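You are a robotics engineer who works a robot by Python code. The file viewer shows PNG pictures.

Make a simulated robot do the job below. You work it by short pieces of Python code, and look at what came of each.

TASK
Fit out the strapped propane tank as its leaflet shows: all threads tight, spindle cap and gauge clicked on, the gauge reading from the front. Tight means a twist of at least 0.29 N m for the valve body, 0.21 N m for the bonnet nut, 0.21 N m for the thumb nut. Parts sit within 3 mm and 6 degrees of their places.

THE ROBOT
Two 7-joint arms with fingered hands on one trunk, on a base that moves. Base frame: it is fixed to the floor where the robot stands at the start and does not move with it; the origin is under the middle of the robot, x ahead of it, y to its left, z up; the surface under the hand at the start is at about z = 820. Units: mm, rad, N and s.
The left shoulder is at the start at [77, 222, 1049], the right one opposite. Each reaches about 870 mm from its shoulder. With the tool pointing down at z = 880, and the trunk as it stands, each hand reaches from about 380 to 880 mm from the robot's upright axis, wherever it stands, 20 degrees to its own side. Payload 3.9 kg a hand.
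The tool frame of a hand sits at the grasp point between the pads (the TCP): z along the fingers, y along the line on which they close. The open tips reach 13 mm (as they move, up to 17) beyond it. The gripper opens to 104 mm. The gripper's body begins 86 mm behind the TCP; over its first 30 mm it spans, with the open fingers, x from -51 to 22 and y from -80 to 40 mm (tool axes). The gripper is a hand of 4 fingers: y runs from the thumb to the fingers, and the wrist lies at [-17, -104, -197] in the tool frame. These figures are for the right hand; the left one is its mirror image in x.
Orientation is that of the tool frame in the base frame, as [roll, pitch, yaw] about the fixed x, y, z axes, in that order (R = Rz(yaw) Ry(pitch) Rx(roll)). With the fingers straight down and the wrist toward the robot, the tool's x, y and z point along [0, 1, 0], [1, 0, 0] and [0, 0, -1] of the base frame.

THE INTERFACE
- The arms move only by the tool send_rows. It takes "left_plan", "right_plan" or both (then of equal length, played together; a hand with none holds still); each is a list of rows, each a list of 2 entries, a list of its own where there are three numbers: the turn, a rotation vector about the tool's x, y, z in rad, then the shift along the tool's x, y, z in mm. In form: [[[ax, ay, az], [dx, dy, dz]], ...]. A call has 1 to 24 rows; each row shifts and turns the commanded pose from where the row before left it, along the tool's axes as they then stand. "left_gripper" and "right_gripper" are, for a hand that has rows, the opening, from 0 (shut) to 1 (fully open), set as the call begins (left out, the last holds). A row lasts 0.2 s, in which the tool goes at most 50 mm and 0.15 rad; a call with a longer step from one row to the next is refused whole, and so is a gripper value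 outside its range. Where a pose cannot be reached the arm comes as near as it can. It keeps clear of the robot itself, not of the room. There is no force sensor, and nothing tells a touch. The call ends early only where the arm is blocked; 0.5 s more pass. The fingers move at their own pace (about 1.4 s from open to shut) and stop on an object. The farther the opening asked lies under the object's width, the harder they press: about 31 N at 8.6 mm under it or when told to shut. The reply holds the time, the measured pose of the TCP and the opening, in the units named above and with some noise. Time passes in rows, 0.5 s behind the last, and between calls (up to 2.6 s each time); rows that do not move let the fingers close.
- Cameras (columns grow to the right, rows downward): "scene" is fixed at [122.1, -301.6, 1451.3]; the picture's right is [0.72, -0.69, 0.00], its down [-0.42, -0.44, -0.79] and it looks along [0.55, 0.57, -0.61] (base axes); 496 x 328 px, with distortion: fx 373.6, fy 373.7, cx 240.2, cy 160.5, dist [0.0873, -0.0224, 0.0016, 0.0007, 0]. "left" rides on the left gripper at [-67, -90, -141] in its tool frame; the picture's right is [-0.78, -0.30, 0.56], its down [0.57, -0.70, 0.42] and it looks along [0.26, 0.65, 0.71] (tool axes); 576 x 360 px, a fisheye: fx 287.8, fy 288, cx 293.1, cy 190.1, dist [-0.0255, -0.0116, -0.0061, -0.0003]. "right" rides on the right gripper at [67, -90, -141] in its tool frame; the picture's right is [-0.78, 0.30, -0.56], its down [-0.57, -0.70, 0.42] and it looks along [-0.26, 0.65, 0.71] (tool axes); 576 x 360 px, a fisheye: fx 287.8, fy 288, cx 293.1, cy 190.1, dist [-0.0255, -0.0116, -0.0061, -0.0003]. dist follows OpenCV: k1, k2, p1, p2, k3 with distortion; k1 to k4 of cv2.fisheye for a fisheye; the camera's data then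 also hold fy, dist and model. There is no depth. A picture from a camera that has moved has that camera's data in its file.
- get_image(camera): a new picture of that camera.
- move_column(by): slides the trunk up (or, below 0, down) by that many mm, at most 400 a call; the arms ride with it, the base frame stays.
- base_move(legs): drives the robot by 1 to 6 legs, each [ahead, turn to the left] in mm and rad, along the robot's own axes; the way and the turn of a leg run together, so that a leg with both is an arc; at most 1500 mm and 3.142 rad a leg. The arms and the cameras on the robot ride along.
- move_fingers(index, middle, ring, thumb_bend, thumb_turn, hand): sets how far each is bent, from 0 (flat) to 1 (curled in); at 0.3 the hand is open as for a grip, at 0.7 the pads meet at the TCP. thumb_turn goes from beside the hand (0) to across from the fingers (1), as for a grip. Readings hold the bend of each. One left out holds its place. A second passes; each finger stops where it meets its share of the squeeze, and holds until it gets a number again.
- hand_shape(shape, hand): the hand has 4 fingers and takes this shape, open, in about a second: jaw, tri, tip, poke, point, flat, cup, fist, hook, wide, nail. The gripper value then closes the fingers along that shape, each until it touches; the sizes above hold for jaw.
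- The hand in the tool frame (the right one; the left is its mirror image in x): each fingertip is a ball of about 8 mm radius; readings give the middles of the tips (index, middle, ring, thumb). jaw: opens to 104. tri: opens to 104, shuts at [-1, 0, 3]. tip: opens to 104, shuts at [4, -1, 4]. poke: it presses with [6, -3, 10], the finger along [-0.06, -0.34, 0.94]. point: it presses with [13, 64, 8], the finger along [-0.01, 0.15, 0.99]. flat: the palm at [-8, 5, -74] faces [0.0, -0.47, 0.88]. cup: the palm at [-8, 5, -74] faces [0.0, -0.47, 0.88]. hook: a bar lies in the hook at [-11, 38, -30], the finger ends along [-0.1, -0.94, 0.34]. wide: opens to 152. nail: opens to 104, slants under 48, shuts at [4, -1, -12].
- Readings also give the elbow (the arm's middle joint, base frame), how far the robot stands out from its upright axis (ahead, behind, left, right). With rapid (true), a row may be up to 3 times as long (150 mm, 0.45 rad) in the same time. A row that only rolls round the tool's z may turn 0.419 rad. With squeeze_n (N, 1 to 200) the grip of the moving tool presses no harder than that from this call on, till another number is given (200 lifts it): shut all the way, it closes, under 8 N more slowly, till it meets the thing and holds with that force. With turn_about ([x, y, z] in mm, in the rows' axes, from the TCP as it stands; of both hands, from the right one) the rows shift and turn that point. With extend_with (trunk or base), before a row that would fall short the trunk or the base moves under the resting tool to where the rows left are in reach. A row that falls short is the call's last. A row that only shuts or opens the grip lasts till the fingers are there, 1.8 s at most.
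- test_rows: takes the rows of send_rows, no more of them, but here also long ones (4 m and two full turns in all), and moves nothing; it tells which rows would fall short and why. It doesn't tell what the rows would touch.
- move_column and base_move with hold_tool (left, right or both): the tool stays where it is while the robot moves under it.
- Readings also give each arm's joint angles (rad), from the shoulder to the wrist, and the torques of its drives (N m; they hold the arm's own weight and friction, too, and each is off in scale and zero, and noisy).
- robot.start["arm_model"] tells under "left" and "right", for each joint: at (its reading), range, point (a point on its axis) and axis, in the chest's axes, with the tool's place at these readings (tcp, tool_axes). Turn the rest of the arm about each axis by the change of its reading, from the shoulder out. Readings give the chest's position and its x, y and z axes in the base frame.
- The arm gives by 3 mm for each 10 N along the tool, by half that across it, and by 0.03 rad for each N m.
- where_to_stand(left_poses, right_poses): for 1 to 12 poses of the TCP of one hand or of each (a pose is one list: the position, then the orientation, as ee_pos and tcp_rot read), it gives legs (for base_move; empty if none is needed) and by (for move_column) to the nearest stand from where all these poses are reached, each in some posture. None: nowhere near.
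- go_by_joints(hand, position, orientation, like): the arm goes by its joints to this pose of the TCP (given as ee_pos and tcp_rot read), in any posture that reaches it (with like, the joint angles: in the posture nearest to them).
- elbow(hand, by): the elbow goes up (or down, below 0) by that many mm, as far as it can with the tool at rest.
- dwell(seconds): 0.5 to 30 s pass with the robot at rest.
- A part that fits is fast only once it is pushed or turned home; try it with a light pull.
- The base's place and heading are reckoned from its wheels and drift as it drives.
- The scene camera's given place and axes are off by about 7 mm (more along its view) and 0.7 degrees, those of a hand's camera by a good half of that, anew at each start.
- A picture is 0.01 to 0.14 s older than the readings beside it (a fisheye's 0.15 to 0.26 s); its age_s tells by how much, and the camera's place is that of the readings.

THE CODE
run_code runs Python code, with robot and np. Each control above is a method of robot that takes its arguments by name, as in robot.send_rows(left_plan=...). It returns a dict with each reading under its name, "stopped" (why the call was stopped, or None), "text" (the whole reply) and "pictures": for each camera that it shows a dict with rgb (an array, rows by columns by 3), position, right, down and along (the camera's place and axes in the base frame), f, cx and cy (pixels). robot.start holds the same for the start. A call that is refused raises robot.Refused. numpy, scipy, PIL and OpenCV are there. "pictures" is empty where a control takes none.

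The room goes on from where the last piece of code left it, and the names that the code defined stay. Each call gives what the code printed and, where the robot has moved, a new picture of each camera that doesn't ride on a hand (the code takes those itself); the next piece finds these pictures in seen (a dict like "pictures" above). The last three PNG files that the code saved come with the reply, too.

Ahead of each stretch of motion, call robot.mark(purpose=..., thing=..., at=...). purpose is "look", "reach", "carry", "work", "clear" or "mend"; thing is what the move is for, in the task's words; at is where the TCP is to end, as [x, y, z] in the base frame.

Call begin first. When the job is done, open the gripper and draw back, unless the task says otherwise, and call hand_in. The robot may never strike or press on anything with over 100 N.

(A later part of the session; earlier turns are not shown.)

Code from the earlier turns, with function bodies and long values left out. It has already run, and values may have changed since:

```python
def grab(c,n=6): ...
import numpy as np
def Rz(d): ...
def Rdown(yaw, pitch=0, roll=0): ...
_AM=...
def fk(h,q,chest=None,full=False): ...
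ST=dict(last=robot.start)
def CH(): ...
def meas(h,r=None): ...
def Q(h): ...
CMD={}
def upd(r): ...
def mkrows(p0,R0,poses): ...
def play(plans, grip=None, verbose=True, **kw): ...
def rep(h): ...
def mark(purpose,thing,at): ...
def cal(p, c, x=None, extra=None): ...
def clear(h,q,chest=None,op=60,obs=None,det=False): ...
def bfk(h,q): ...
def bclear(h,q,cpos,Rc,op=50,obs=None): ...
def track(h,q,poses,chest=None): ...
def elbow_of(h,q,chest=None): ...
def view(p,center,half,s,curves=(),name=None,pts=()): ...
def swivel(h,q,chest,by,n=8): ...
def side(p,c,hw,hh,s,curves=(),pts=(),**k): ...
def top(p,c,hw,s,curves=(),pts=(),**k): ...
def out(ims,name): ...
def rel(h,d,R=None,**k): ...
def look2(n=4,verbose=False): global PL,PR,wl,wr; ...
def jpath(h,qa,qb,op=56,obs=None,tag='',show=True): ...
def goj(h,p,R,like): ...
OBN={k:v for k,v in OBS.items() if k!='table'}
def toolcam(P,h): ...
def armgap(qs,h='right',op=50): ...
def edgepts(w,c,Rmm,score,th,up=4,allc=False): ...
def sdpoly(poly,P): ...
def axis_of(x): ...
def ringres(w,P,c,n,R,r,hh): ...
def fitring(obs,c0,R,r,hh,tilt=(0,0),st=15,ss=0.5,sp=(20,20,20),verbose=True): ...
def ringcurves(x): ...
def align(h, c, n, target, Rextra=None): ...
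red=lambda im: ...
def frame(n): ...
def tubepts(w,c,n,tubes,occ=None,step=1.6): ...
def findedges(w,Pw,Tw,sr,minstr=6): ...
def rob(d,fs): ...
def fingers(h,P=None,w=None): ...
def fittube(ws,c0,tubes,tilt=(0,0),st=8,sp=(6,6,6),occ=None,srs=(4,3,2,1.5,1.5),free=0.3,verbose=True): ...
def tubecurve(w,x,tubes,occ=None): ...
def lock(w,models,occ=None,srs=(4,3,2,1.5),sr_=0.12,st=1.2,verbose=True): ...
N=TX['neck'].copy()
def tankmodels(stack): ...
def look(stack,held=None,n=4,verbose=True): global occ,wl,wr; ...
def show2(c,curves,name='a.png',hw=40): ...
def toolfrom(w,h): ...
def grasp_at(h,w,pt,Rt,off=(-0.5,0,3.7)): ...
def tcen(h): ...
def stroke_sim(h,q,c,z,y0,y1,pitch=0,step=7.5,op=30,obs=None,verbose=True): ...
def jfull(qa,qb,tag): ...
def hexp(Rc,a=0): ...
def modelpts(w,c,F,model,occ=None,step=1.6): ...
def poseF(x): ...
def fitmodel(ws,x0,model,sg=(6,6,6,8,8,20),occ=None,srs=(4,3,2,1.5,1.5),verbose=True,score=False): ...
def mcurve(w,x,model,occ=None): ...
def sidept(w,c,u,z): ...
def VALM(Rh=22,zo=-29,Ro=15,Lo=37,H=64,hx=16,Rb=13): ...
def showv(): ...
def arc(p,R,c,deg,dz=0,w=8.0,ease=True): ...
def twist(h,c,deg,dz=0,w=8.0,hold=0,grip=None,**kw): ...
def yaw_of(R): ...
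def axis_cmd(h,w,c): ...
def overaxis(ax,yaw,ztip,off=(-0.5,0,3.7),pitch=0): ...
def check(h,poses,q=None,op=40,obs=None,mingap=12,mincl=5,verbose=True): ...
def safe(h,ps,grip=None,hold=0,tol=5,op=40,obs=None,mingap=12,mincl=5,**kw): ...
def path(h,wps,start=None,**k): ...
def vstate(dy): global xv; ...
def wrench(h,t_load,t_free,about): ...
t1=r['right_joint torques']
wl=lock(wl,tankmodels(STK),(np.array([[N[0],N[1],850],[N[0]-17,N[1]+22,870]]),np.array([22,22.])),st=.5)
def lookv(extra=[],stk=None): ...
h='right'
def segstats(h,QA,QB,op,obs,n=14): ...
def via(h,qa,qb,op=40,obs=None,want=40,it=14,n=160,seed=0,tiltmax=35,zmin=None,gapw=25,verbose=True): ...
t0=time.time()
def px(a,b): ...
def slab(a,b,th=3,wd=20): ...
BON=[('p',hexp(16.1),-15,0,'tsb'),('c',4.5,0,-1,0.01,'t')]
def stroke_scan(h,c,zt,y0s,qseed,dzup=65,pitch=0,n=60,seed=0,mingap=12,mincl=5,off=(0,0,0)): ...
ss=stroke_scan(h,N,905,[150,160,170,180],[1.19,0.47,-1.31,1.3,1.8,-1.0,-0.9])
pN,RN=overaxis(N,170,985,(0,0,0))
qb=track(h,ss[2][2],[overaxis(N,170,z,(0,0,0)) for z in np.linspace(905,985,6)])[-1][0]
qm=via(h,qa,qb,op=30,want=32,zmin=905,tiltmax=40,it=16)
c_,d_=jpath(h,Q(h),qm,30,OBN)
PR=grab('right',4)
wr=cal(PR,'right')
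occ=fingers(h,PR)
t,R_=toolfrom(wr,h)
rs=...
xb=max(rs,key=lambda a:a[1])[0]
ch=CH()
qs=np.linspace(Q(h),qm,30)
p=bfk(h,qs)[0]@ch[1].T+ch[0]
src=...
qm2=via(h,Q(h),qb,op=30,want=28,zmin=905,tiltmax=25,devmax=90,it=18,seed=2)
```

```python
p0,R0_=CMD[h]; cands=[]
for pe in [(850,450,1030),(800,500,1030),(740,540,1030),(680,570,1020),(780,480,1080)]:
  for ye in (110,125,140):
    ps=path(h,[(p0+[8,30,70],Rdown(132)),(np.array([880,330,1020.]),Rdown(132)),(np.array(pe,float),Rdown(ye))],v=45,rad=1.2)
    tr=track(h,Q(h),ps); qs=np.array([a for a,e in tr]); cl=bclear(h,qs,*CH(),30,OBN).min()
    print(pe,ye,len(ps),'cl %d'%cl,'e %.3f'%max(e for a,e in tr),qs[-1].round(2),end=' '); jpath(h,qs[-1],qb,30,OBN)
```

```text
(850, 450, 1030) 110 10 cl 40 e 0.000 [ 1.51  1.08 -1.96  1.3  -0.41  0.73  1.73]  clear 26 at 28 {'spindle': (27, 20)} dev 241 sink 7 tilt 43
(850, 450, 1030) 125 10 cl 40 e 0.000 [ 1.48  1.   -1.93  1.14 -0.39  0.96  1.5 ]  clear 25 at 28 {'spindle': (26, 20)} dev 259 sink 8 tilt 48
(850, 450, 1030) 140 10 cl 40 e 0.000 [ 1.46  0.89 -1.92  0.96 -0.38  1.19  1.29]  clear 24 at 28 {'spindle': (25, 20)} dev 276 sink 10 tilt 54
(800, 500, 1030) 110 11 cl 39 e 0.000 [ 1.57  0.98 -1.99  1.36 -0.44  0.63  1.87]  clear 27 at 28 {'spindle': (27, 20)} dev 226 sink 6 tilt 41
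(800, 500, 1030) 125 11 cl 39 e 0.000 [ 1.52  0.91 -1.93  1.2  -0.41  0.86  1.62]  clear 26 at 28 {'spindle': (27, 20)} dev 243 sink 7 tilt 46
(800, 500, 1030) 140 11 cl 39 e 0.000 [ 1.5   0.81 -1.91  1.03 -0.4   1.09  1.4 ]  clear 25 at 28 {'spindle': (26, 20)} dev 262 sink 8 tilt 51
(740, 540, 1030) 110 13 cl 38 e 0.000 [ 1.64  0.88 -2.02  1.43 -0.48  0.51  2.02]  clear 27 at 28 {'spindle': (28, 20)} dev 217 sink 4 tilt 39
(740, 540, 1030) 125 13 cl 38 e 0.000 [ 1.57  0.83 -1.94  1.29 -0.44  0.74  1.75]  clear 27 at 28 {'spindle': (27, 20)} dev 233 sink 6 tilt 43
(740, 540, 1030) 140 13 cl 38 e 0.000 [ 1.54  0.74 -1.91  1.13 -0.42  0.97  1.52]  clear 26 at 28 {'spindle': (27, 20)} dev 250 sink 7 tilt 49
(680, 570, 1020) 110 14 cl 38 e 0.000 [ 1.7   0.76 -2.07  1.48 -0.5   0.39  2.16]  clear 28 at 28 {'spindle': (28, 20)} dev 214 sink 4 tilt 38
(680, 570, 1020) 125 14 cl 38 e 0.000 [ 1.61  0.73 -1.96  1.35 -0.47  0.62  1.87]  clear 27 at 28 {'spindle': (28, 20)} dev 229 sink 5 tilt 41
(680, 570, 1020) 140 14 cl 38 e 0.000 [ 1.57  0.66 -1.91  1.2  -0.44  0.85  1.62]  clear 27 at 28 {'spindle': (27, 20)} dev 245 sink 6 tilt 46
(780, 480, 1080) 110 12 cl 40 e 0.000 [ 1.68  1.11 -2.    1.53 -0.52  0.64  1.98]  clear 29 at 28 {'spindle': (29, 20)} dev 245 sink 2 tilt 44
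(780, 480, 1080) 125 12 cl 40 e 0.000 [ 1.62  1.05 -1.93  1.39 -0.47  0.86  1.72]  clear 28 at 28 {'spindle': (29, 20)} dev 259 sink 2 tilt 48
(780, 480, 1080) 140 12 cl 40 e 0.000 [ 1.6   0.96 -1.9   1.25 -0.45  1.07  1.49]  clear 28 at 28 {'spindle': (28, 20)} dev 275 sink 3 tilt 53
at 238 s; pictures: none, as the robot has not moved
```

```python
q90=track(h,ss[2][2],[overaxis(N,y,905,(0,0,0)) for y in range(170,89,-4)])[-1][0]
for yE in (90,70):
  qE=track(h,q90,[overaxis(N,90+(yE-90)*t,905+80*t,(0,0,0)) for t in np.linspace(0,1,8)])[-1][0]; print(yE,qE.round(2))
  for sw in (0,40):
    qE2=swivel(h,qE,CH(),sw); print(' sw',qE2.round(2))
    jpath(h,Q(h),qE2,30,OBN,'direct')
    for pe,ye in [((880,330,1020),125),((850,450,1030),110),((800,500,1030),110)]:
        ps=path(h,[(p0+[8,30,70],Rdown(132)),(np.array([880,330,1020.]),Rdown(128))]+([(np.array(pe,float),Rdown(ye))] if pe[1]>330 else []),v=45,rad=1.2)
        qq=track(h,Q(h),ps)[-1][0]; jpath(h,qq,qE2,30,OBN,str((pe,ye)))
```

```text
90 [ 1.09  0.56 -1.35  1.78  0.78 -0.9   0.68]
 sw [ 1.09  0.56 -1.35  1.78  0.78 -0.9   0.68]
direct clear -41 at 16 {'leaf': (-42, 16), 'collar': (34, 32), 'gus2': (53, 15)} dev 157 sink 5 tilt 23
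((880, 330, 1020), 125) clear 30 at 7 {'leaf': (30, 41), 'collar': (57, 32)} dev 133 sink 0 tilt 28
((850, 450, 1030), 110) clear 36 at 29 {'spindle': (37, 32)} dev 111 sink 0 tilt 25
((800, 500, 1030), 110) clear 36 at 29 {'spindle': (37, 32)} dev 104 sink 0 tilt 24
 sw [ 1.23  0.6  -1.51  1.78  0.82 -0.79  0.8 ]
direct clear -27 at 16 {'leaf': (-27, 16), 'collar': (34, 32), 'gus2': (66, 15)} dev 154 sink 2 tilt 21
((880, 330, 1020), 125) clear 36 at 7 {'leaf': (36, 41), 'collar': (62, 32)} dev 130 sink 0 tilt 26
((850, 450, 1030), 110) clear 36 at 29 {'spindle': (37, 24)} dev 108 sink 0 tilt 23
((800, 500, 1030), 110) clear 36 at 29 {'spindle': (37, 24)} dev 100 sink 0 tilt 22
70 [ 1.    0.48 -1.3   1.78  0.52 -1.14  1.05]
 sw [ 1.    0.48 -1.3   1.78  0.52 -1.14  1.05]
direct clear -43 at 14 {'leaf': (-44, 15), 'collar': (13, 29), 'gus2': (30, 15)} dev 150 sink 16 tilt 20
((880, 330, 1020), 125) clear 21 at 13 {'leaf': (22, 15)} dev 123 sink 0 tilt 25
((850, 450, 1030), 110) clear 35 at 28 {'leaf': (76, 5), 'spindle': (35, 32)} dev 105 sink 0 tilt 24
((800, 500, 1030), 110) clear 36 at 29 {'leaf': (75, 5), 'spindle': (36, 32)} dev 100 sink 0 tilt 24
 sw [ 1.15  0.53 -1.45  1.8   0.59 -1.06  1.18]
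direct clear -39 at 15 {'leaf': (-39, 16), 'collar': (21, 29), 'gus2': (47, 15)} dev 149 sink 10 tilt 18
((880, 330, 1020), 125) clear 28 at 7 {'leaf': (29, 41), 'collar': (51, 32)} dev 123 sink 0 tilt 23
((850, 450, 1030), 110) clear 36 at 29 {'spindle': (36, 32)} dev 105 sink 0 tilt 22
((800, 500, 1030), 110) clear 36 at 29 {'spindle': (36, 32)} dev 98 sink 0 tilt 23
at 238 s; pictures: none, as the robot has not moved
```

```python
qE=track(h,q90,[overaxis(N,90,905+80*t,(0,0,0)) for t in np.linspace(0,1,8)])[-1][0]; pN,RN=overaxis(N,90,985,(0,0,0))
ps=path(h,[(p0+[8,30,70],Rdown(132)),(np.array([880,330,1020.]),Rdown(128)),(np.array([815,485,1030.]),Rdown(110))],v=45,rad=1.2)
safe(h,ps,op=30,mincl=25); print(tcen(h))
c_,d_=jpath(h,Q(h),qE,30,OBN); assert c_>25
goj(h,pN,RN,qE); print(tcen(h))
```

```text
right t 241.2 pos [ 815.5  485.3 1030.8] err [0.5 0.3 0.8] rot err [ 0.1  0.2 -0.1] w 22.1 q [ 1.59  1.02 -2.02  1.36 -0.38  0.65  1.8 ]
(array([0.9, 1.7]), 19.8, array([3.9, 3.9, 3.3]))
 clear 33 at 29 {'spindle': (33, 32)} dev 102 sink 0 tilt 24
Traceback (most recent call last):
  File "code142", line 5, in <module>
    goj(h,pN,RN,qE); print(tcen(h))
    ~~~^^^^^^^^^^^^
Refused: it found no way there; nothing moved
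at 241 s; pictures: scene
```

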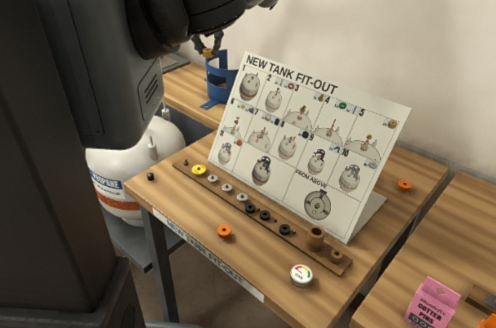

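```python
p0,R0_=CMD[h]; qa=Q(h)
def jrows(h,qa,qb,n):
    p1,R1=CMD[h]; pf,Rf=fk(h,qa); outp=[]
    for t in np.arange(1,n+1)/n:
        p,R=fk(h,qa+(qb-qa)*t); outp.append((p+(p1-pf)*(1-t),R))
    return outp
ps=jrows(h,qa,qE,14); qs=np.array([a for a,e in track(h,qa,ps)]); print(qs[::2].round(2)); print(max(np.linalg.norm(r[0]) for r in mkrows(*CMD[h],ps)),max(np.linalg.norm(r[1]) for r in mkrows(*CMD[h],ps)))
for yE in (90,70,50):
    ps=path(h,[overaxis(N,yE,985,(0,0,0))],v=25,w=0.08); qs=np.array([a for a,e in track(h,qa,ps)]); print(yE,len(ps)); print(qs[::2].round(2))
```

```text
[[ 1.53  0.99 -1.94  1.38 -0.34  0.55  1.75]
 [ 1.43  0.92 -1.8   1.42 -0.29  0.35  1.68]
 [ 1.36  0.85 -1.72  1.44 -0.28  0.15  1.67]
 [ 1.38  0.78 -1.75  1.47 -0.26 -0.04  1.74]
 [ 1.5   0.71 -1.9   1.52 -0.16 -0.19  1.84]
 [ 1.67  0.62 -2.08  1.59  0.03 -0.27  1.9 ]
 [ 1.84  0.5  -2.24  1.66  0.25 -0.24  1.94]]
0.11038048586113763 40.451375224586
90 12
[[ 1.6   1.01 -2.04  1.38 -0.39  0.61  1.84]
 [ 1.65  0.95 -2.08  1.47 -0.42  0.46  1.99]
 [ 1.72  0.87 -2.15  1.53 -0.43  0.33  2.15]
 [ 1.8   0.75 -2.23  1.57 -0.42  0.19  2.31]
 [ 1.88  0.6  -2.31  1.59 -0.37  0.08  2.46]
 [ 1.97  0.43 -2.37  1.59 -0.28 -0.02  2.59]]
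70 12
[[ 1.6   1.01 -2.04  1.39 -0.39  0.6   1.85]
 [ 1.68  0.96 -2.12  1.51 -0.43  0.4   2.08]
 [ 1.8   0.84 -2.25  1.59 -0.43  0.21  2.32]
 [ 1.94  0.67 -2.39  1.65 -0.36  0.03  2.55]
 [ 2.07  0.45 -2.5   1.68 -0.21 -0.11  2.74]
 [ 2.17  0.24 -2.54  1.71  0.1  -0.21  2.77]]
50 15
[[ 1.6   1.01 -2.04  1.39 -0.39  0.6   1.86]
 [ 1.69  0.98 -2.13  1.51 -0.43  0.4   2.08]
 [ 1.81  0.88 -2.27  1.6  -0.44  0.2   2.34]
 [ 1.96  0.72 -2.43  1.67 -0.36  0.02  2.58]
 [ 2.08  0.53 -2.54  1.74 -0.08 -0.15  2.63]
 [ 2.14  0.38 -2.53  1.81  0.32 -0.3   2.53]
 [ 2.24  0.19 -2.53  1.81  0.57 -0.35  2.62]
 [ 2.31  0.03 -2.52  1.79  0.8  -0.36  2.66]]
at 241 s; pictures: none, as the robot has not moved
```

```python
rng=np.random.default_rng(0); R_=[]
for k in range(120):
    yE=rng.choice([70,80,90]); ym=rng.uniform(70,110); pt,rl=rng.uniform(-18,18,2); pm=np.array([700,560,1010.])+rng.uniform(-1,1,3)*[40,30,20]
    ps=path(h,[(pm,Rdown(ym,pt,rl)),overaxis(N,yE,985,(0,0,0))],v=35,w=0.1,rad=1); tr=track(h,qa,ps); qs=np.array([a for a,e in tr])
    R_.append((qs[-1,5]-0.6*qs[:,2].min()+0.01*len(ps),yE,ym,pt,rl,pm,len(ps),qs[-1],qs[:,2].min()))
R_.sort(key=lambda a:a[0])
for r in R_[:6]: print(round(r[0],2),r[1],np.round(r[2:5]),r[5].round(),r[6],r[7].round(2),round(r[8],2))
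r=R_[0]; ps=path(h,[(r[5],Rdown(*r[2:5])),overaxis(N,r[1],985,(0,0,0))],v=35,w=0.1,rad=1); ok,qe=check(h,ps,op=30)
for by in (-80,-160,-240): q2=swivel(h,qe,CH(),by); print(by,q2.round(2),elbow_of(h,q2).round(),clear(h,q2,None,30,OBN,True))
print(elbow_of(h,qe).round(),elbow_of(h,qE).round(),qE.round(2))
```

```text
1.08 70 [76. 18. 15.] [683. 579. 994.] 13 [ 2.01  0.37 -2.31  1.79  0.59 -0.44  2.12] -2.31
1.13 70 [83. 18. -8.] [ 726.  540. 1013.] 12 [ 2.04  0.34 -2.35  1.78  0.55 -0.4   2.2 ] -2.35
1.2 70 [84. 18. -7.] [ 675.  583. 1022.] 11 [ 2.09  0.3  -2.41  1.77  0.48 -0.35  2.33] -2.41
1.25 70 [ 71.   8. -17.] [ 721.  561. 1027.] 13 [ 2.04  0.34 -2.35  1.78  0.56 -0.41  2.19] -2.54
1.25 70 [ 71.   3. -11.] [ 738.  536. 1008.] 13 [ 2.04  0.34 -2.35  1.78  0.55 -0.4   2.2 ] -2.54
1.27 80 [87. 18. -3.] [ 675.  577. 1001.] 10 [ 2.02  0.37 -2.38  1.73  0.35 -0.26  2.21] -2.38
OK  e 0.001 lim 0.25(j3) cl 24@5 gap 55 dq 0.21 q4min 1.39 q6min 0.05 [ 2.01  0.37 -2.31  1.79  0.59 -0.44  2.12] {'leaf': (24, 16)}
-80 [ 1.66  0.54 -1.95  1.82  0.7  -0.73  1.63] [ 710.  233. 1355.] {'spindle': (36, 32)}
-160 [ 1.35  0.57 -1.64  1.81  0.66 -0.94  1.35] [ 723.  203. 1276.] {'spindle': (36, 32)}
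-240 [ 1.05  0.5  -1.35  1.79  0.55 -1.12  1.09] [ 704.  182. 1194.] {'leaf': (78, 5), 'spindle': (36, 32)}
[ 652.  278. 1434.] [ 715.  174. 1210.] [ 1.09  0.56 -1.35  1.78  0.78 -0.9   0.68]
at 241 s; pictures: none, as the robot has not moved
```

```python
ps=path(h,[(np.array([700,570,1015.]),Rdown(80,16,0)),overaxis(N,70,985,(0,0,0))],v=35,w=0.1,rad=1); ok,qe=check(h,ps,op=30)
print(robot.test_rows(right_plan=mkrows(*CMD[h],ps))['text'][:200])
safe(h,ps,op=30,mincl=18); print(tcen(h),ST['last']['right_elbow'])
for by in (-160,-200,-240): q2=swivel(h,Q(h),CH(),by); print(by,q2.round(2),elbow_of(h,q2).round(),clear(h,q2,None,30,OBN,True))
```

```text
OK  e 0.001 lim 0.15(j3) cl 36@10 gap 55 dq 0.22 q4min 1.40 q6min 0.01 [ 2.09  0.29 -2.41  1.77  0.47 -0.35  2.34] 
every row is in reach
right fingertips at the last pose, as now bent (base frame): [[601.0, 637.0, 981.0], [619.0, 628.0, 981.0], [629.0, 601.0, 1049.0], [596.0, 597.0, 982.0]]
right t 243.8 pos [603.1 613.4 985. ] err [ 0.3 -1.4  0. ] rot err [0.3 0.1 0.1] w 21.1 q [ 2.07  0.32 -2.39  1.78  0.49 -0.37  2.29]
(array([1.3, 1.6]), 19.7, array([3.9, 4.1, 3.3])) [634.1, 286.0, 1446.3]
-160 [ 1.39  0.58 -1.68  1.82  0.66 -0.91  1.38] [ 723.  205. 1286.] {'spindle': (36, 24)}
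-200 [ 1.24  0.56 -1.53  1.82  0.62 -1.    1.26] [ 720.  193. 1246.] {'spindle': (36, 24)}
-240 [ 1.1   0.52 -1.39  1.8   0.57 -1.09  1.13] [ 710.  183. 1206.] {'spindle': (36, 24)}
at 244 s; pictures: scene
```

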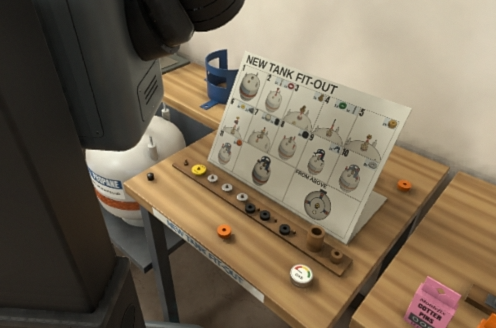

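```python
r=upd(robot.elbow(hand=h,by=-235)); print(r['text'][:150]); rep(h)
pq,Rq=overaxis(N,80,962,(0.6,2.4,0))
safe(h,path(h,[(pq,Rq)],v=15),hold=1,op=30)
look2(); t,R_=toolfrom(wr,h); c=t+R_@[0.5,2.6,-1.2]
held=[(c-[0,0,8],20)]
lookv(held)
BON=[('p',hexp(16.1),-16.5,0,'tsb'),('c',4.5,0,-1,0.01,'t')]
rs=[fitmodel([wl,wr],np.r_[c,tx,ty,40-48],BON,sg=(3,3,2,8,8,10),occ=occ,score=True) for tx,ty in [(0,0),(-5,5),(5,-5)]]
xb=max(rs,key=lambda a:a[1])[0]
def showm(c,x,M,hw=35,name='a.png',extra=[]):
    out([side(wl,np.array(c,float),hw,hw,320/hw,[mcurve(wl,x,M,occ)]+[tubecurve(wl,a,b,occ) for a,b in extra],tick=5),top(wr,np.array(c,float),hw,320/hw,[mcurve(wr,x,M,occ)]+[tubecurve(wr,a,b,occ) for a,b in extra],tick=5)],name)
showm([N[0],N[1],950],xb,BON)
```

```text
time: 245.7
left_ee_pos: [604.3, 749.8, 931.4]
left_tcp_rot: [2.428, -0.177, 1.003]
left_gripper_width: 35.6
left_shape: jaw
left_bend: [0.56, 0.56, 0
right t 245.7 pos [603.1 613.8 985.1] err [ 0.3 -1.   0.1] rot err [0.  0.1 0.1] w 23.5 q [ 1.12  0.53 -1.42  1.8   0.58 -1.08  1.15]
right t 246.4 pos [603.3 612.7 962.1] err [0.3 0.4 0.1] rot err [-0.1  0.1  0.1] w 23.5 q [ 1.12  0.55 -1.46  1.76  0.63 -0.92  0.97]
lock [-0.01  0.02  0.04  0.17 -0.21 -0.13] inl 397/686
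lock [-0.03  0.01  0.11  0.06  0.28 -1.95] inl 311/643
fit c [603.46 616.07 961.89] tilt [-0.4 -0.7] yaw -4.4 [(41, 94), (61, 81)]
fit c [602.89 615.81 962.71] tilt [-1.6  1.5] yaw -4.8 [(30, 97), (63, 83)]
fit c [601.37 613.86 966.05] tilt [-1.1  1.5] yaw -5.6 [(57, 103), (85, 95)]
at 246 s; pictures: scene, a.png
```

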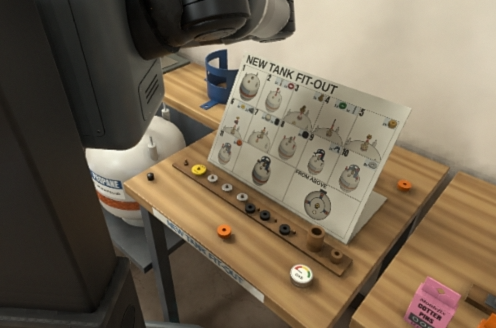

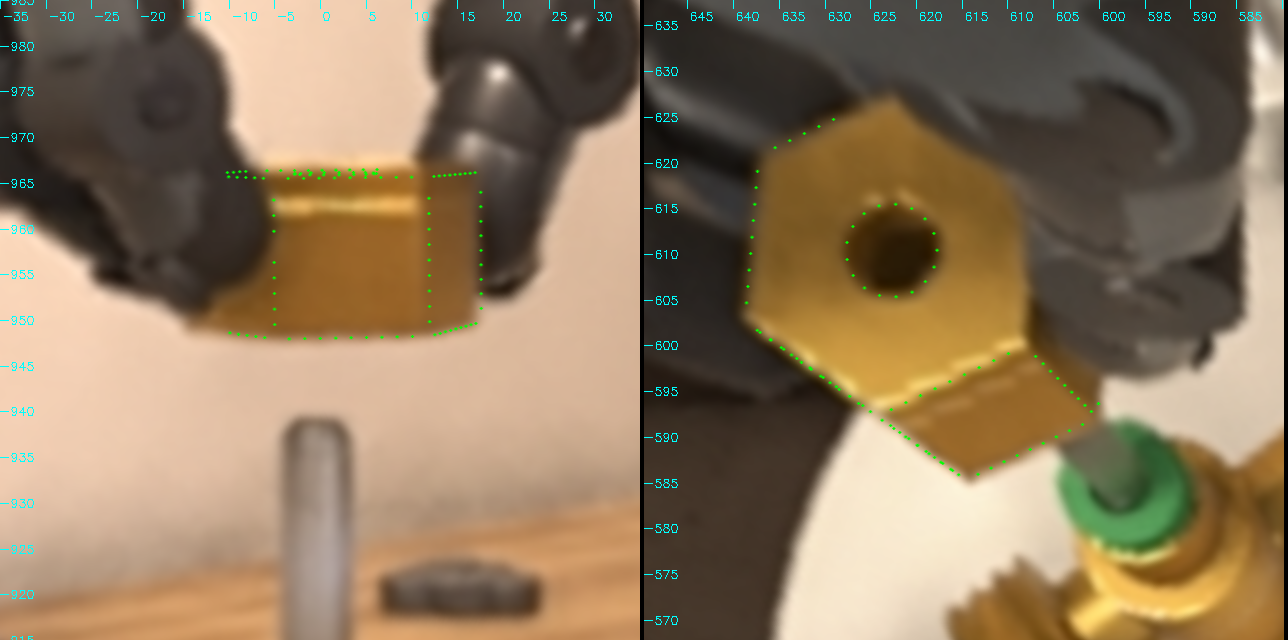

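```python
BON=[('p',hexp(16.1),-17.4,0,'tsb'),('c',4.5,0,-1,0.01,'t')]
xb=fitmodel([wl,wr],xb+[0,0,.4,0,0,0],BON,sg=(3,3,2,8,8,10),occ=occ,srs=(2,1.5,1.5))
xs=fittube([wl],[N[0],N[1],937],[(3.6,0,-30,0,'s')],st=1,sp=(1,1,.1)); 
pa,Ra=align(h,xb[:3],axis_of(xb[3:5]),[N[0]+0.15,N[1]+0.15,958.5]); print(pa-CMD[h][0])
safe(h,path(h,[(pa,Ra)],v=5,w=0.03),hold=1,op=30)
c=np.array([N[0],N[1],958.5]); lookv([(c-[0,0,8],20)])
xb=fitmodel([wl,wr],np.r_[c,0,0,xb[5]],BON,sg=(2,2,2,4,4,10),occ=occ,srs=(3,2,1.5,1.5))
showm([N[0],N[1],945],xb,BON)
```

```text
fit c [601.23 613.52 966.57] tilt [-0.3  1. ] yaw -5.8 [(68, 107), (97, 99)]
fit c [602.97 615.03 937.  ] tilt [-0.1 -0.1] dR 0.28 inl ['36/36']
[ 1.68075611  1.46839594 -8.09728386]
right t 247.3 pos [606.1 613.7 953.9] err [ 1.5 -0.1 -0. ] rot err [-0.  -0.2  0. ] w 23.5 q [ 1.09  0.55 -1.46  1.75  0.59 -0.89  0.98]
lock [-0.01  0.01  0.04  0.3  -0.1   0.03] inl 391/680
lock [ 0.08 -0.03 -0.03  1.07 -0.32 -0.22] inl 259/595
fit c [602.38 616.43 955.23] tilt [-1.2  0.6] yaw -5.1 [(73, 100), (77, 86)]
at 247 s; pictures: scene, a.png
```

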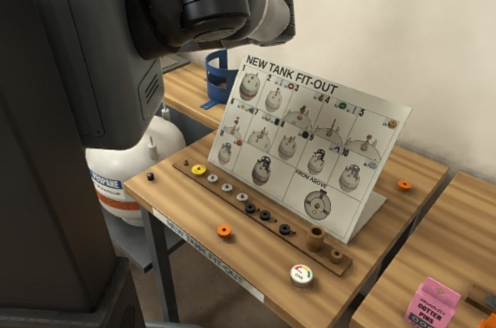

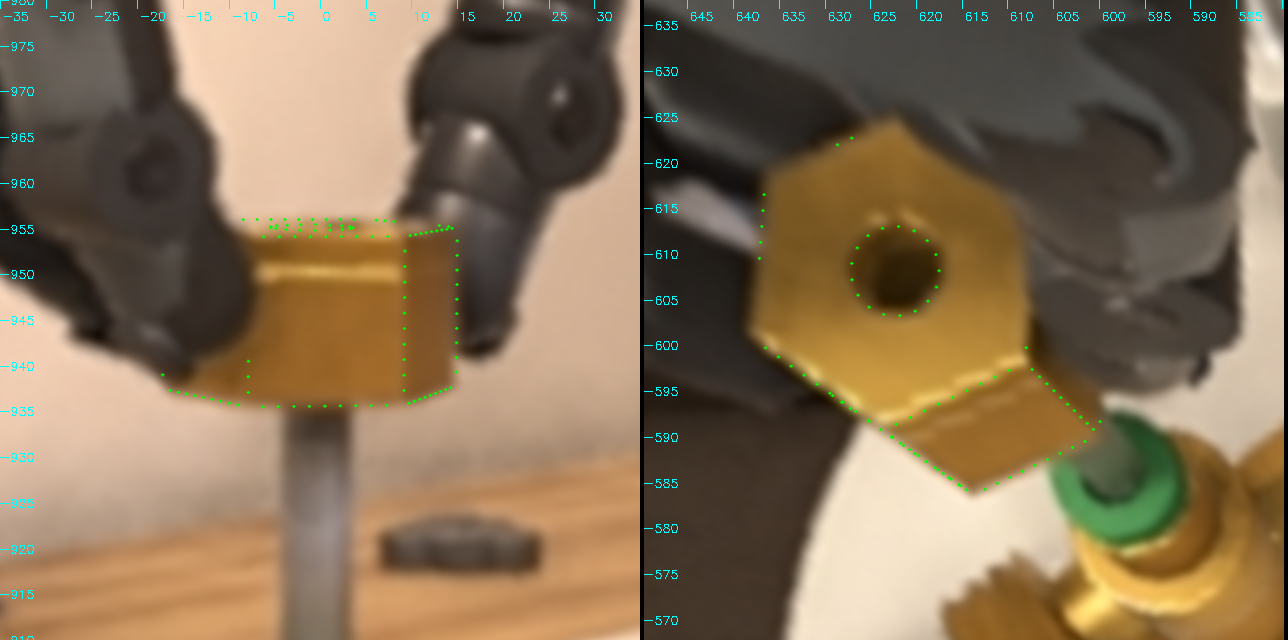

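```python
AXN=np.array([602.9,614.9])
pa,Ra=align(h,xb[:3],axis_of(xb[3:5]*0.7),[AXN[0],AXN[1],946.5])
safe(h,path(h,[(pa,Ra)],v=5,w=0.03),hold=1,op=30)
c=np.r_[AXN,946.5]; lookv([(c-[0,0,8],20)])
xb=fitmodel([wl,wr],np.r_[c,0,0,xb[5]],BON,sg=(2,2,2,4,4,10),occ=occ,srs=(3,2,1.5,1.5))
showm([N[0],N[1],935],xb,BON)
```

```text
right t 248.3 pos [606.1 613.  945.2] err [1.  0.8 0.1] rot err [-0.3 -0.1  0.1] w 23.5 q [ 1.07  0.55 -1.46  1.74  0.59 -0.86  0.98]
lock [-0.02  0.01  0.03  0.24 -0.12 -0.11] inl 384/666
lock [-0.01 -0.12 -0.04 -0.41  1.11 -0.46] inl 251/581
fit c [603.88 614.91 946.42] tilt [0.  0.7] yaw -4.9 [(81, 100), (68, 86)]
at 248 s; pictures: scene, a.png
```

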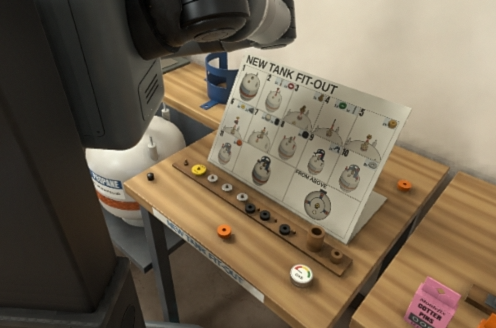

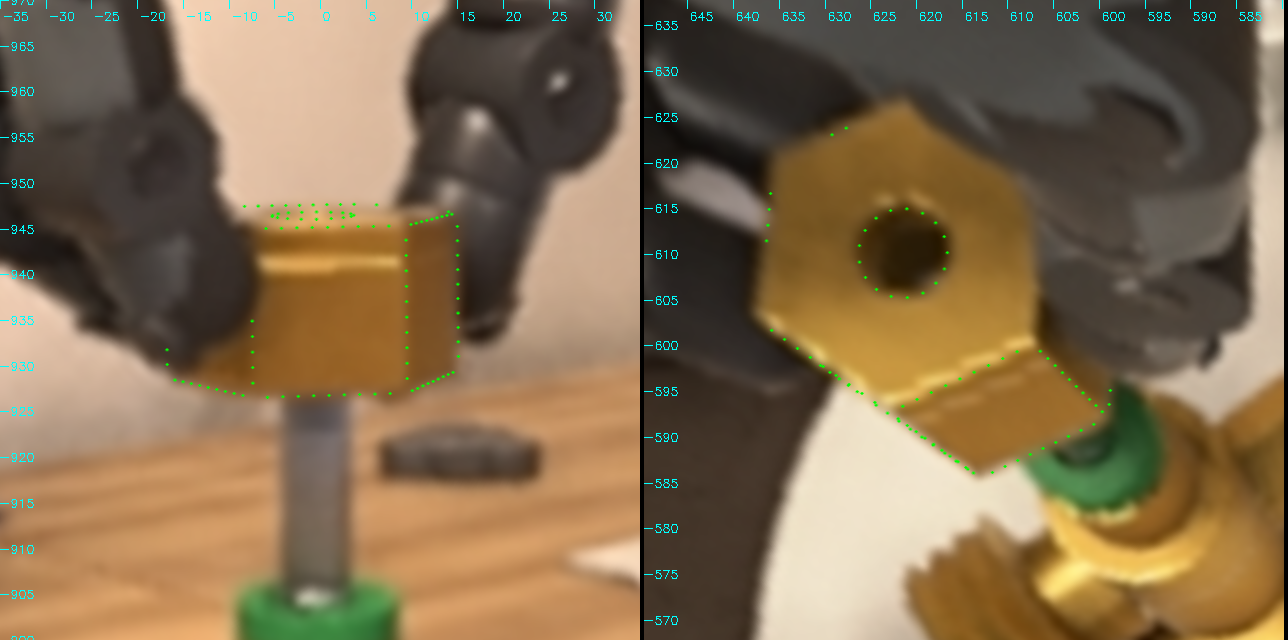

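```python
p0=CMD[h][0].copy()
safe(h,path(h,[(p0+[-0.9,0,-1.5],None,2),(p0+[-0.9,0,-8],None,3),(p0+[-0.9,0,-21],None,6)]),hold=1,op=30)
c=np.r_[AXN,925.4]; lookv([(c-[0,0,8],20)])
occ2=(np.vstack([occ[0],[np.r_[AXN,z] for z in range(928,940,3)]]),np.r_[occ[1],[4.5]*4])
xb=fitmodel([wl,wr],np.r_[c,0,0,xb[5]],BON,sg=(2,2,2,4,4,10),occ=occ2,srs=(3,2,1.5,1.5))
showm([N[0],N[1],915],xb,BON)
```

```text
BAD e 0.000 lim 0.78(j4) cl 4@5 gap 52 dq 0.01 q4min 1.69 q6min 0.83 [ 1.04  0.53 -1.48  1.69  0.54 -0.83  0.99] {'leaf': (74, 9), 'spindle': (4, 24)}
Traceback (most recent call last):
  File "code150", line 2, in <module>
    safe(h,path(h,[(p0+[-0.9,0,-1.5],None,2),(p0+[-0.9,0,-8],None,3),(p0+[-0.9,0,-21],None,6)]),hold=1,op=30)
    ~~~~^^^^^^^^^^^^^^^^^^^^^^^^^^^^^^^^^^^^^^^^^^^^^^^^^^^^^^^^^^^^^^^^^^^^^^^^^^^^^^^^^^^^^^^^^^^^^^^^^^^^^
AssertionError: path refused by my check
at 248 s; pictures: none, as the robot has not moved
```

```python
SPB=OBN.pop('spindle')
safe(h,path(h,[(p0+[-0.9,0,-1.5],None,2),(p0+[-0.9,0,-8],None,3),(p0+[-0.9,0,-21],None,6)]),hold=1,op=30)
c=np.r_[AXN,925.4]; lookv([(c-[0,0,8],20)])
def occs(): return (np.vstack([occ[0],[np.r_[AXN,z] for z in range(912,940,3)]]),np.r_[occ[1],[4.]*10])
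xb=fitmodel([wl,wr],np.r_[c,0,0,xb[5]],BON,sg=(2,2,2,4,4,10),occ=occ,srs=(3,2,1.5,1.5))
showm([N[0],N[1],915],xb,BON)
```

```text
right t 250.1 pos [604.  612.6 924.6] err [-0.2  0.4  0.5] rot err [-0.3 -0.1  0.1] w 23.5 q [ 1.04  0.52 -1.48  1.69  0.55 -0.83  0.98]
lock [-0.04  0.02 -0.02  0.2   0.09  0.07] inl 346/602
lock [ 0.08 -0.17 -0.04 -1.16  0.09 -1.1 ] inl 203/491
fit c [602.24 615.49 925.12] tilt [0.2 0.4] yaw -4.7 [(77, 101), (61, 89)]
at 250 s; pictures: scene, a.png
```

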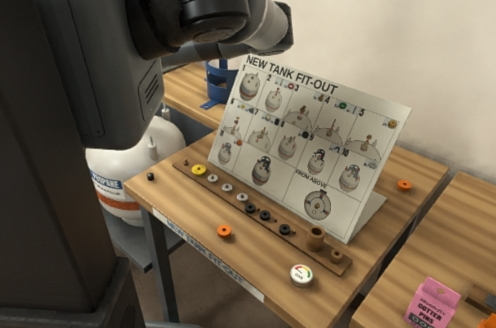

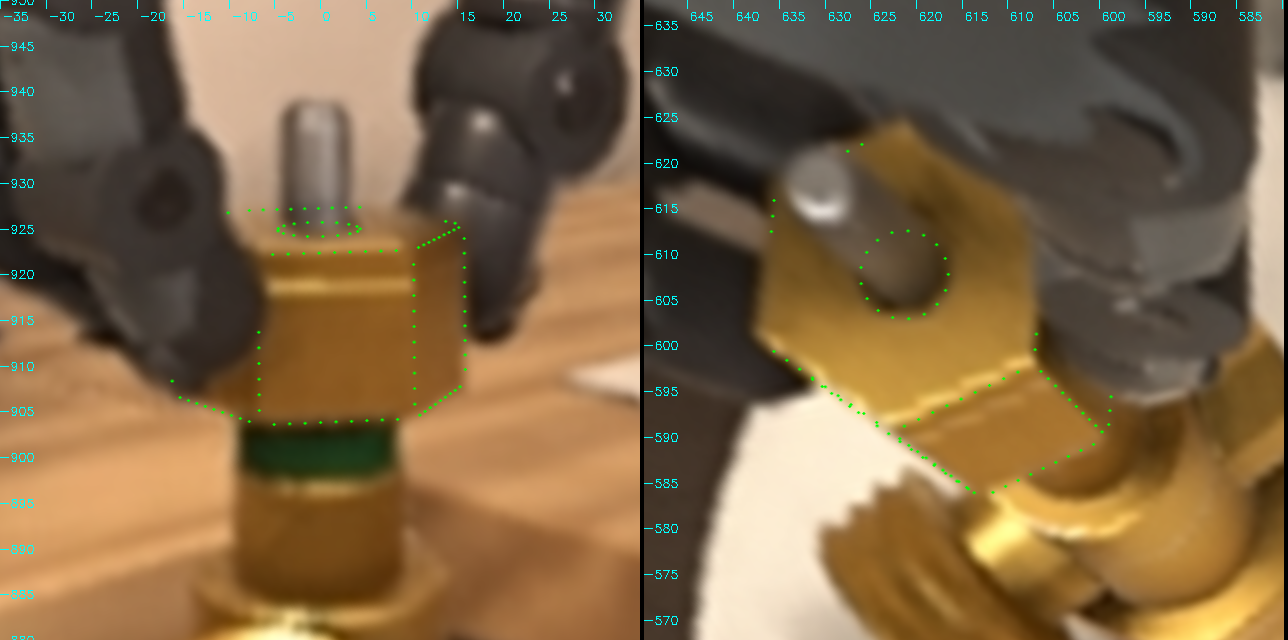

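```python
p0=CMD[h][0].copy(); tq0=np.array(ST['last']['right_joint torques'])
safe(h,path(h,[(p0+[0.6,-0.5,-2],None,2),(p0+[0.6,-0.5,-14],None,3.5)]),hold=1,op=30)
c=np.r_[AXN,912]; lookv([(c-[0,0,8],20)])
xb=fitmodel([wl,wr],np.r_[c,0,0,xb[5]],BON,sg=(2,2,3,4,4,10),occ=occ,srs=(4,3,2,1.5,1.5))
print(wrench(h,ST['last']['right_joint torques'],tq0,N)[0],tcen(h))
showm([N[0],N[1],905],xb,BON)
```

```text
right t 252.0 pos [605.2 610.6 912.1] err [ 0.4 -1.1  2. ] rot err [-0.2 -0.1  0.2] w 20.0 q [ 1.02  0.51 -1.48  1.66  0.53 -0.81  0.98]
lock [-0.01  0.01  0.03  0.24 -0.11 -0.02] inl 322/596
lock [ 0.04 -0.01  0.05 -1.29 -0.48 -0.09] inl 206/473
fit c [602.52 614.98 912.86] tilt [-0.7  0.9] yaw -4.3 [(76, 103), (59, 93)]
[-1.16  0.71 -2.95 -0.4  -0.18 -0.06] (array([2.7, 1.6]), 20.2, array([4.3, 4.3, 3.1]))
at 252 s; pictures: scene, a.png
```

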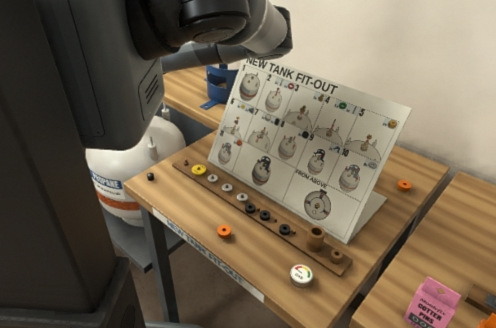

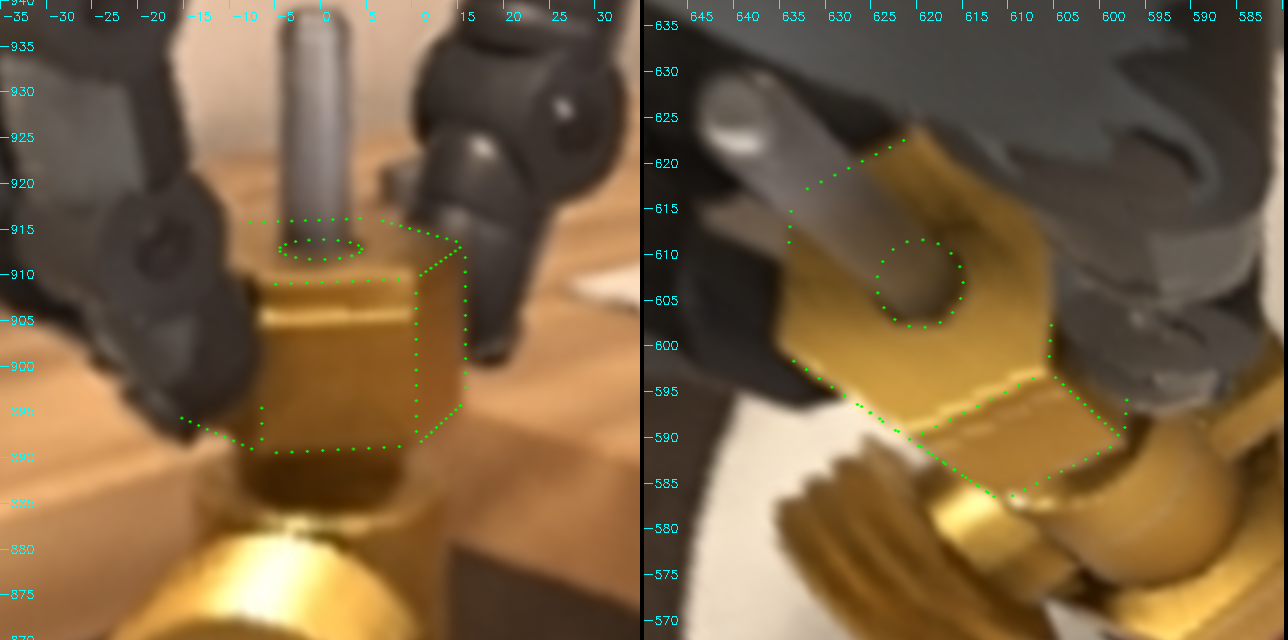

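```python
AX=axis_cmd(h,wr,np.r_[AXN,912]); print(AX,toolfrom(wr,h)[0])
AX=(AX+np.r_[AXN,912])/2
mark('work','bonnet nut',np.r_[AXN,908])
ps=arc(*CMD[h],AX,-100,-0.6,w=9); check(h,ps,op=30)
safe(h,ps,hold=1,op=30)
lookv([(c-[0,0,8],20)])
xb=fitmodel([wl,wr],np.r_[c,0,0,xb[5]-100],BON,sg=(2,2,3,4,4,10),occ=occ,srs=(4,3,2,1.5,1.5))
print(tcen(h))
showm([N[0],N[1],905],xb,BON)
```

```text
[603.04839462 615.55312832 911.69936087] [604.69260752 611.07811281 910.42096436]
OK  e 0.000 lim 0.13(j6) cl 68@1 gap 31 dq 0.14 q4min 0.98 q6min 0.86 [ 0.91 -0.19 -1.2   0.98  0.26 -1.88  2.26] 
right t 255.0 pos [598.7 612.5 910.9] err [-0.5 -1.5  1.4] rot err [ 0.1 -0.1  0.1] w 20.7 q [ 1.04 -0.12 -1.36  1.06  0.52 -1.86  2.38]
lock [-0.02  0.01  0.01  0.27 -0.1   0.11] inl 355/587
lock [ 0.12 -0.15 -0.17 -1.28  0.63  1.  ] inl 114/373
fit c [601.48 614.88 911.5 ] tilt [ 6.2 -5.1] yaw -103.1 [(42, 69), (42, 86)]
(array([1.4, 2. ]), 19.3, array([4.4, 3.1, 3.4]))
at 255 s; pictures: scene, a.png
```

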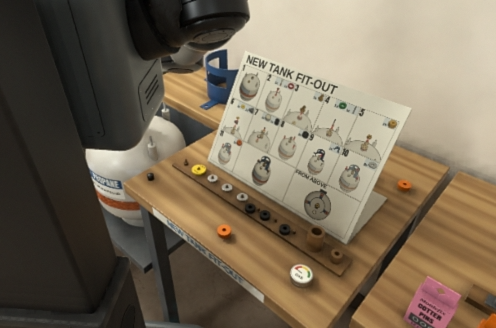

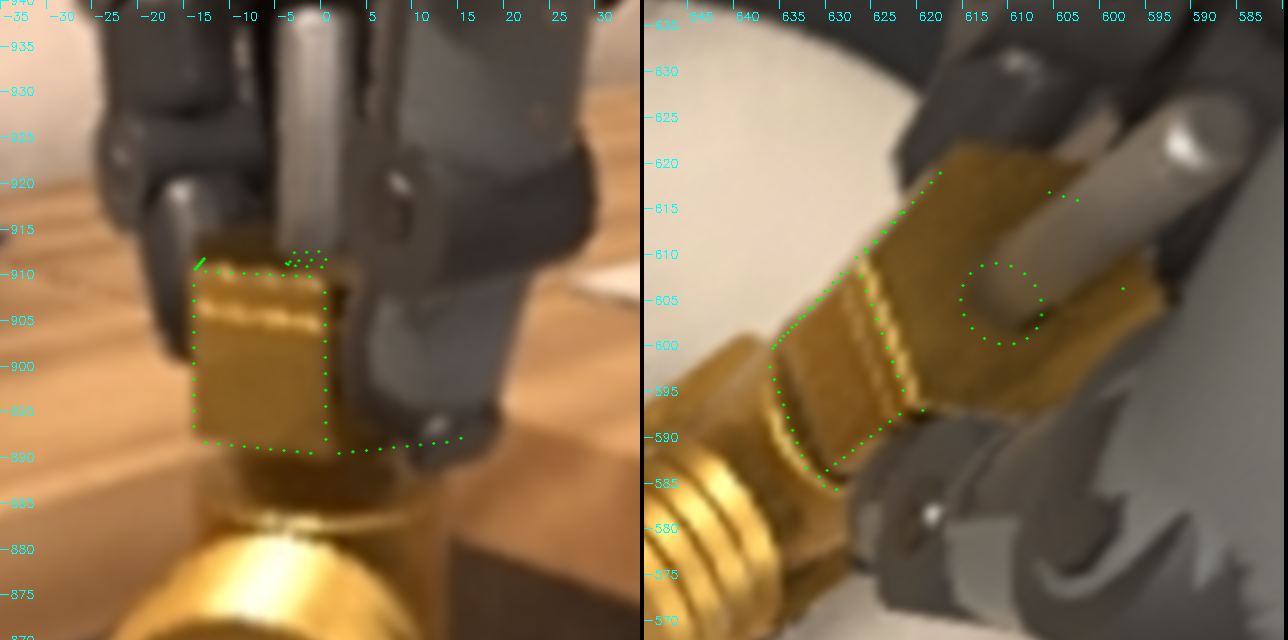

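```python
src='''
def rollback(h,ax,y1,ztcp,op,off=(0.8,1.4,0),dyaw=None):
    # open, then roll round the tool's own axis to heading y1
    rel(h,[0,0,0],grip=op,verbose=False); tf=np.array(ST['last'][h+'_joint torques'])
    y0=yaw_of(CMD[h][1]); d=(y1-y0)%360 if dyaw is None else dyaw
    p1,R1=overaxis(ax,y1,ztcp,off); n=int(np.ceil(abs(d)/23.0))+1; sp_=np.ones(n); sp_[0]=sp_[-1]=.5; ts=np.cumsum(sp_)/sp_.sum()
    ps=[(p1,Rdown(y0+2*np.sign(d)))]+[(p1,Rdown(y0+2*np.sign(d)+(d-2*np.sign(d))*t)) for t in ts]
    ok,_=check(h,[(p1,Rdown(y0+d*t)) for t in np.linspace(0,1,30)],op=op*104,verbose=False); assert ok
    r=play({h:ps+[ps[-1]]}); assert not r['stopped'] and np.linalg.norm(meas(h)[0]-CMD[h][0])<4
    return tf
def nutstate(M,c,yaws,held,sgz=2,show=True,sgxy=.3):
    lookv(held); rs=[fitmodel([wl,wr],np.r_[c,0,0,y],M,sg=(sgxy,sgxy,sgz,.3,.3,10),occ=occ,srs=(3,2,1.5,1.5),score=True,verbose=False) for y in yaws]
    x,s=max(rs,key=lambda a:a[1]); zl=fitmodel([wl],x,M,sg=(.05,.05,2,.05,.05,5),occ=occ,srs=(2,1.5),verbose=False)
    print('part',x.round(2),'score %d'%s,'left only z %.2f yaw %.1f'%(zl[2],zl[5]))
    if show: showm([c[0],c[1],c[2]-8],x,M)
    return x
'''
open('lib25.py','w').write(src); exec(src)
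print(stroke_scan(h,N,908,[165],Q(h)*0+[1.2,0.15,-1.3,0.9,1.9,-1.2,-1.4]))
qs=np.array([a for a,e in track(h,Q(h),[overaxis(N,y,908,(0.8,1.4,0)) for y in range(-20,167,5)])]); print(qs[-1].round(2))
rollback(h,AX,165.5,907.5,0.43)
HB=[(np.r_[AXN,904],20)]
xb=nutstate(BON,np.r_[AXN,912.4],[15.5],HB)
```

```text
165 range 195.0 cl 78 [ 1.26  0.18 -1.34  0.9   2.   -1.19 -1.45]
[(165, np.float64(195.0), array([ 1.26343195,  0.17514861, -1.34005695,  0.90317016,  1.99596792,
       -1.18663948, -1.45136965]))]
[ 1.3   0.17 -1.4   0.88  2.08 -1.16 -1.48]
right t 260.3 pos [603.9 616.9 907.2] err [-0.6  1.2 -0.3] rot err [0.1 0.1 0.2] w 44.4 q [ 1.27  0.17 -1.35  0.9   2.01 -1.19 -1.47]
lock [-0.01 -0.01  0.02  0.41  0.02  0.1 ] inl 325/587
lock [-0.09  0.06  0.14 -1.55  0.95  0.42] inl 195/468
part [602.82 614.63 912.69  -0.12   0.02  18.38] score 105 left only z 912.93 yaw 18.8
at 260 s; pictures: scene, a.png
```

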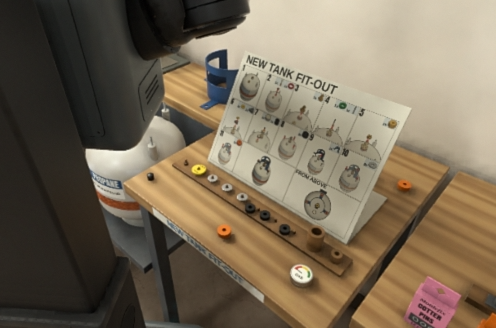

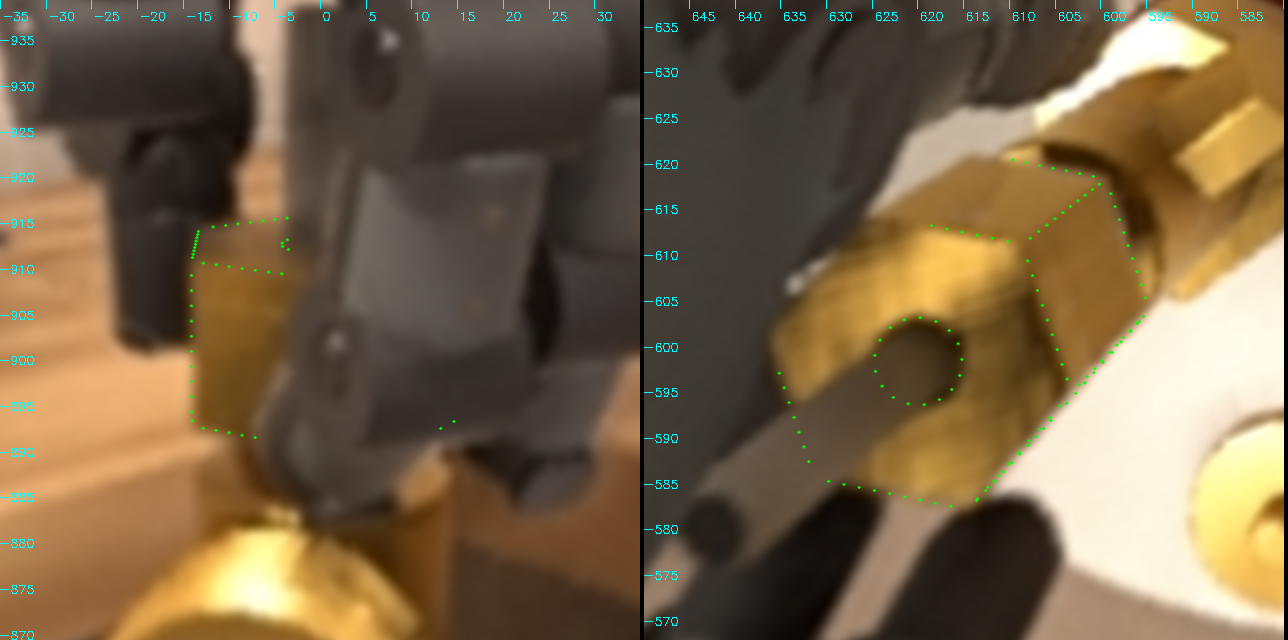

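```python
def stroke(h,ax,deg,sq,dz=-1.2,press=-1.0,w=8.5):
    rel(h,[0,0,0],grip=0.05,squeeze_n=sq,verbose=False); t0=np.array(ST['last'][h+'_joint torques']); print('grip',tcen(h))
    p,R=CMD[h]; ps=arc(p+[0,0,press],R,ax,deg,dz,w=w); safe(h,ps,hold=0,op=30); print('end',tcen(h)); return np.array(ST['last'][h+'_joint torques'])
t1=stroke(h,AX,-180,12,dz=-0.6,press=-0.8)
t0=rollback(h,AX,167,907,0.43); print(t1,t0)
xb=nutstate(BON,np.r_[AXN,912.2],[20,40,0],HB)
```

```text
grip (array([0.8, 1. ]), 20.1, array([4.8, 2.6, 2.8]))
BAD e 0.001 lim 0.18(j6) cl 77@10 gap 33 dq 0.47 q4min 0.97 q6min 0.32 [ 1.02 -0.09 -1.35  1.09  0.49 -1.82  2.28] 
Traceback (most recent call last):
  File "code156", line 4, in <module>
    t1=stroke(h,AX,-180,12,dz=-0.6,press=-0.8)
  File "code156", line 3, in stroke
    p,R=CMD[h]; ps=arc(p+[0,0,press],R,ax,deg,dz,w=w); safe(h,ps,hold=0,op=30); print('end',tcen(h)); return np.array(ST['last'][h+'_joint torques'])
                                                       ~~~~^^^^^^^^^^^^^^^^^^^
AssertionError: path refused by my check
at 262 s; pictures: scene
```

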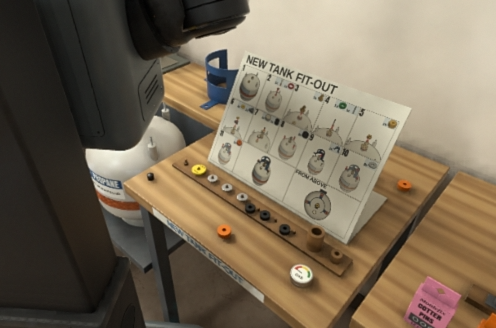

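```python
def sarc(h,ax,deg,dz,press=0,w=8.5,dqmax=0.3):
    # arc whose steps shrink where the wrist has to move fast
    p,R=CMD[h]; p=p+[0,0,press]; fine=arc(p,R,ax,deg,dz,w=1.0,ease=False); qs=np.array([Q(h)]+[a for a,e in track(h,Q(h),fine)])
    cost=np.maximum(np.abs(np.diff(qs,axis=0)).max(1)/dqmax,abs(deg)/len(fine)/w); cost[0]=cost[min(1,len(cost)-1)]; cost[:3]*=1.7; cost[-3:]*=1.7; T=np.r_[0,np.cumsum(cost)]; n=int(np.ceil(T[-1]))
    ts=np.interp(np.arange(1,n+1)/n*T[-1],T,np.linspace(0,1,len(T))); c=np.array([ax[0],ax[1],0.])
    return [(Rz(deg*t)@(p-c)+c+[0,0,dz*t],Rz(deg*t)@R) for t in ts]
def stroke(h,ax,deg,sq,dz=-0.6,press=-0.8,w=8.5,close=True):
    if close: rel(h,[0,0,0],grip=0.05,squeeze_n=sq,verbose=False); print('grip',tcen(h))
    ps=sarc(h,ax,deg,dz,press,w); safe(h,ps,hold=0,op=30); print(len(ps),'rows; end',tcen(h)); return np.array(ST['last'][h+'_joint torques'])
t1=stroke(h,AX,-180,12,close=False)
t0=rollback(h,AX,167,907,0.43); print(t1,t0)
xb=nutstate(BON,np.r_[AXN,912.2],[20,40,0],HB)
```

```text
right t 266.7 pos [601.1 612.5 906. ] err [-0.3 -2.3 -0.1] rot err [ 0.2 -0.3 -0. ] w 21.2 q [ 1.06 -0.06 -1.4   1.11  0.56 -1.8   2.33]
23 rows; end (array([ 0.4, -0. ]), 19.6, array([4. , 2.9, 2.5]))
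BAD e 0.001 lim 0.21(j6) cl 82@15 gap 30 dq 0.55 q4min 0.83 q6min 0.20 [ 1.3   0.14 -1.4   0.83  2.08 -1.2  -1.52] 
Traceback (most recent call last):
  File "code157", line 11, in <module>
    t0=rollback(h,AX,167,907,0.43); print(t1,t0)
AssertionError
at 268 s; pictures: scene
```

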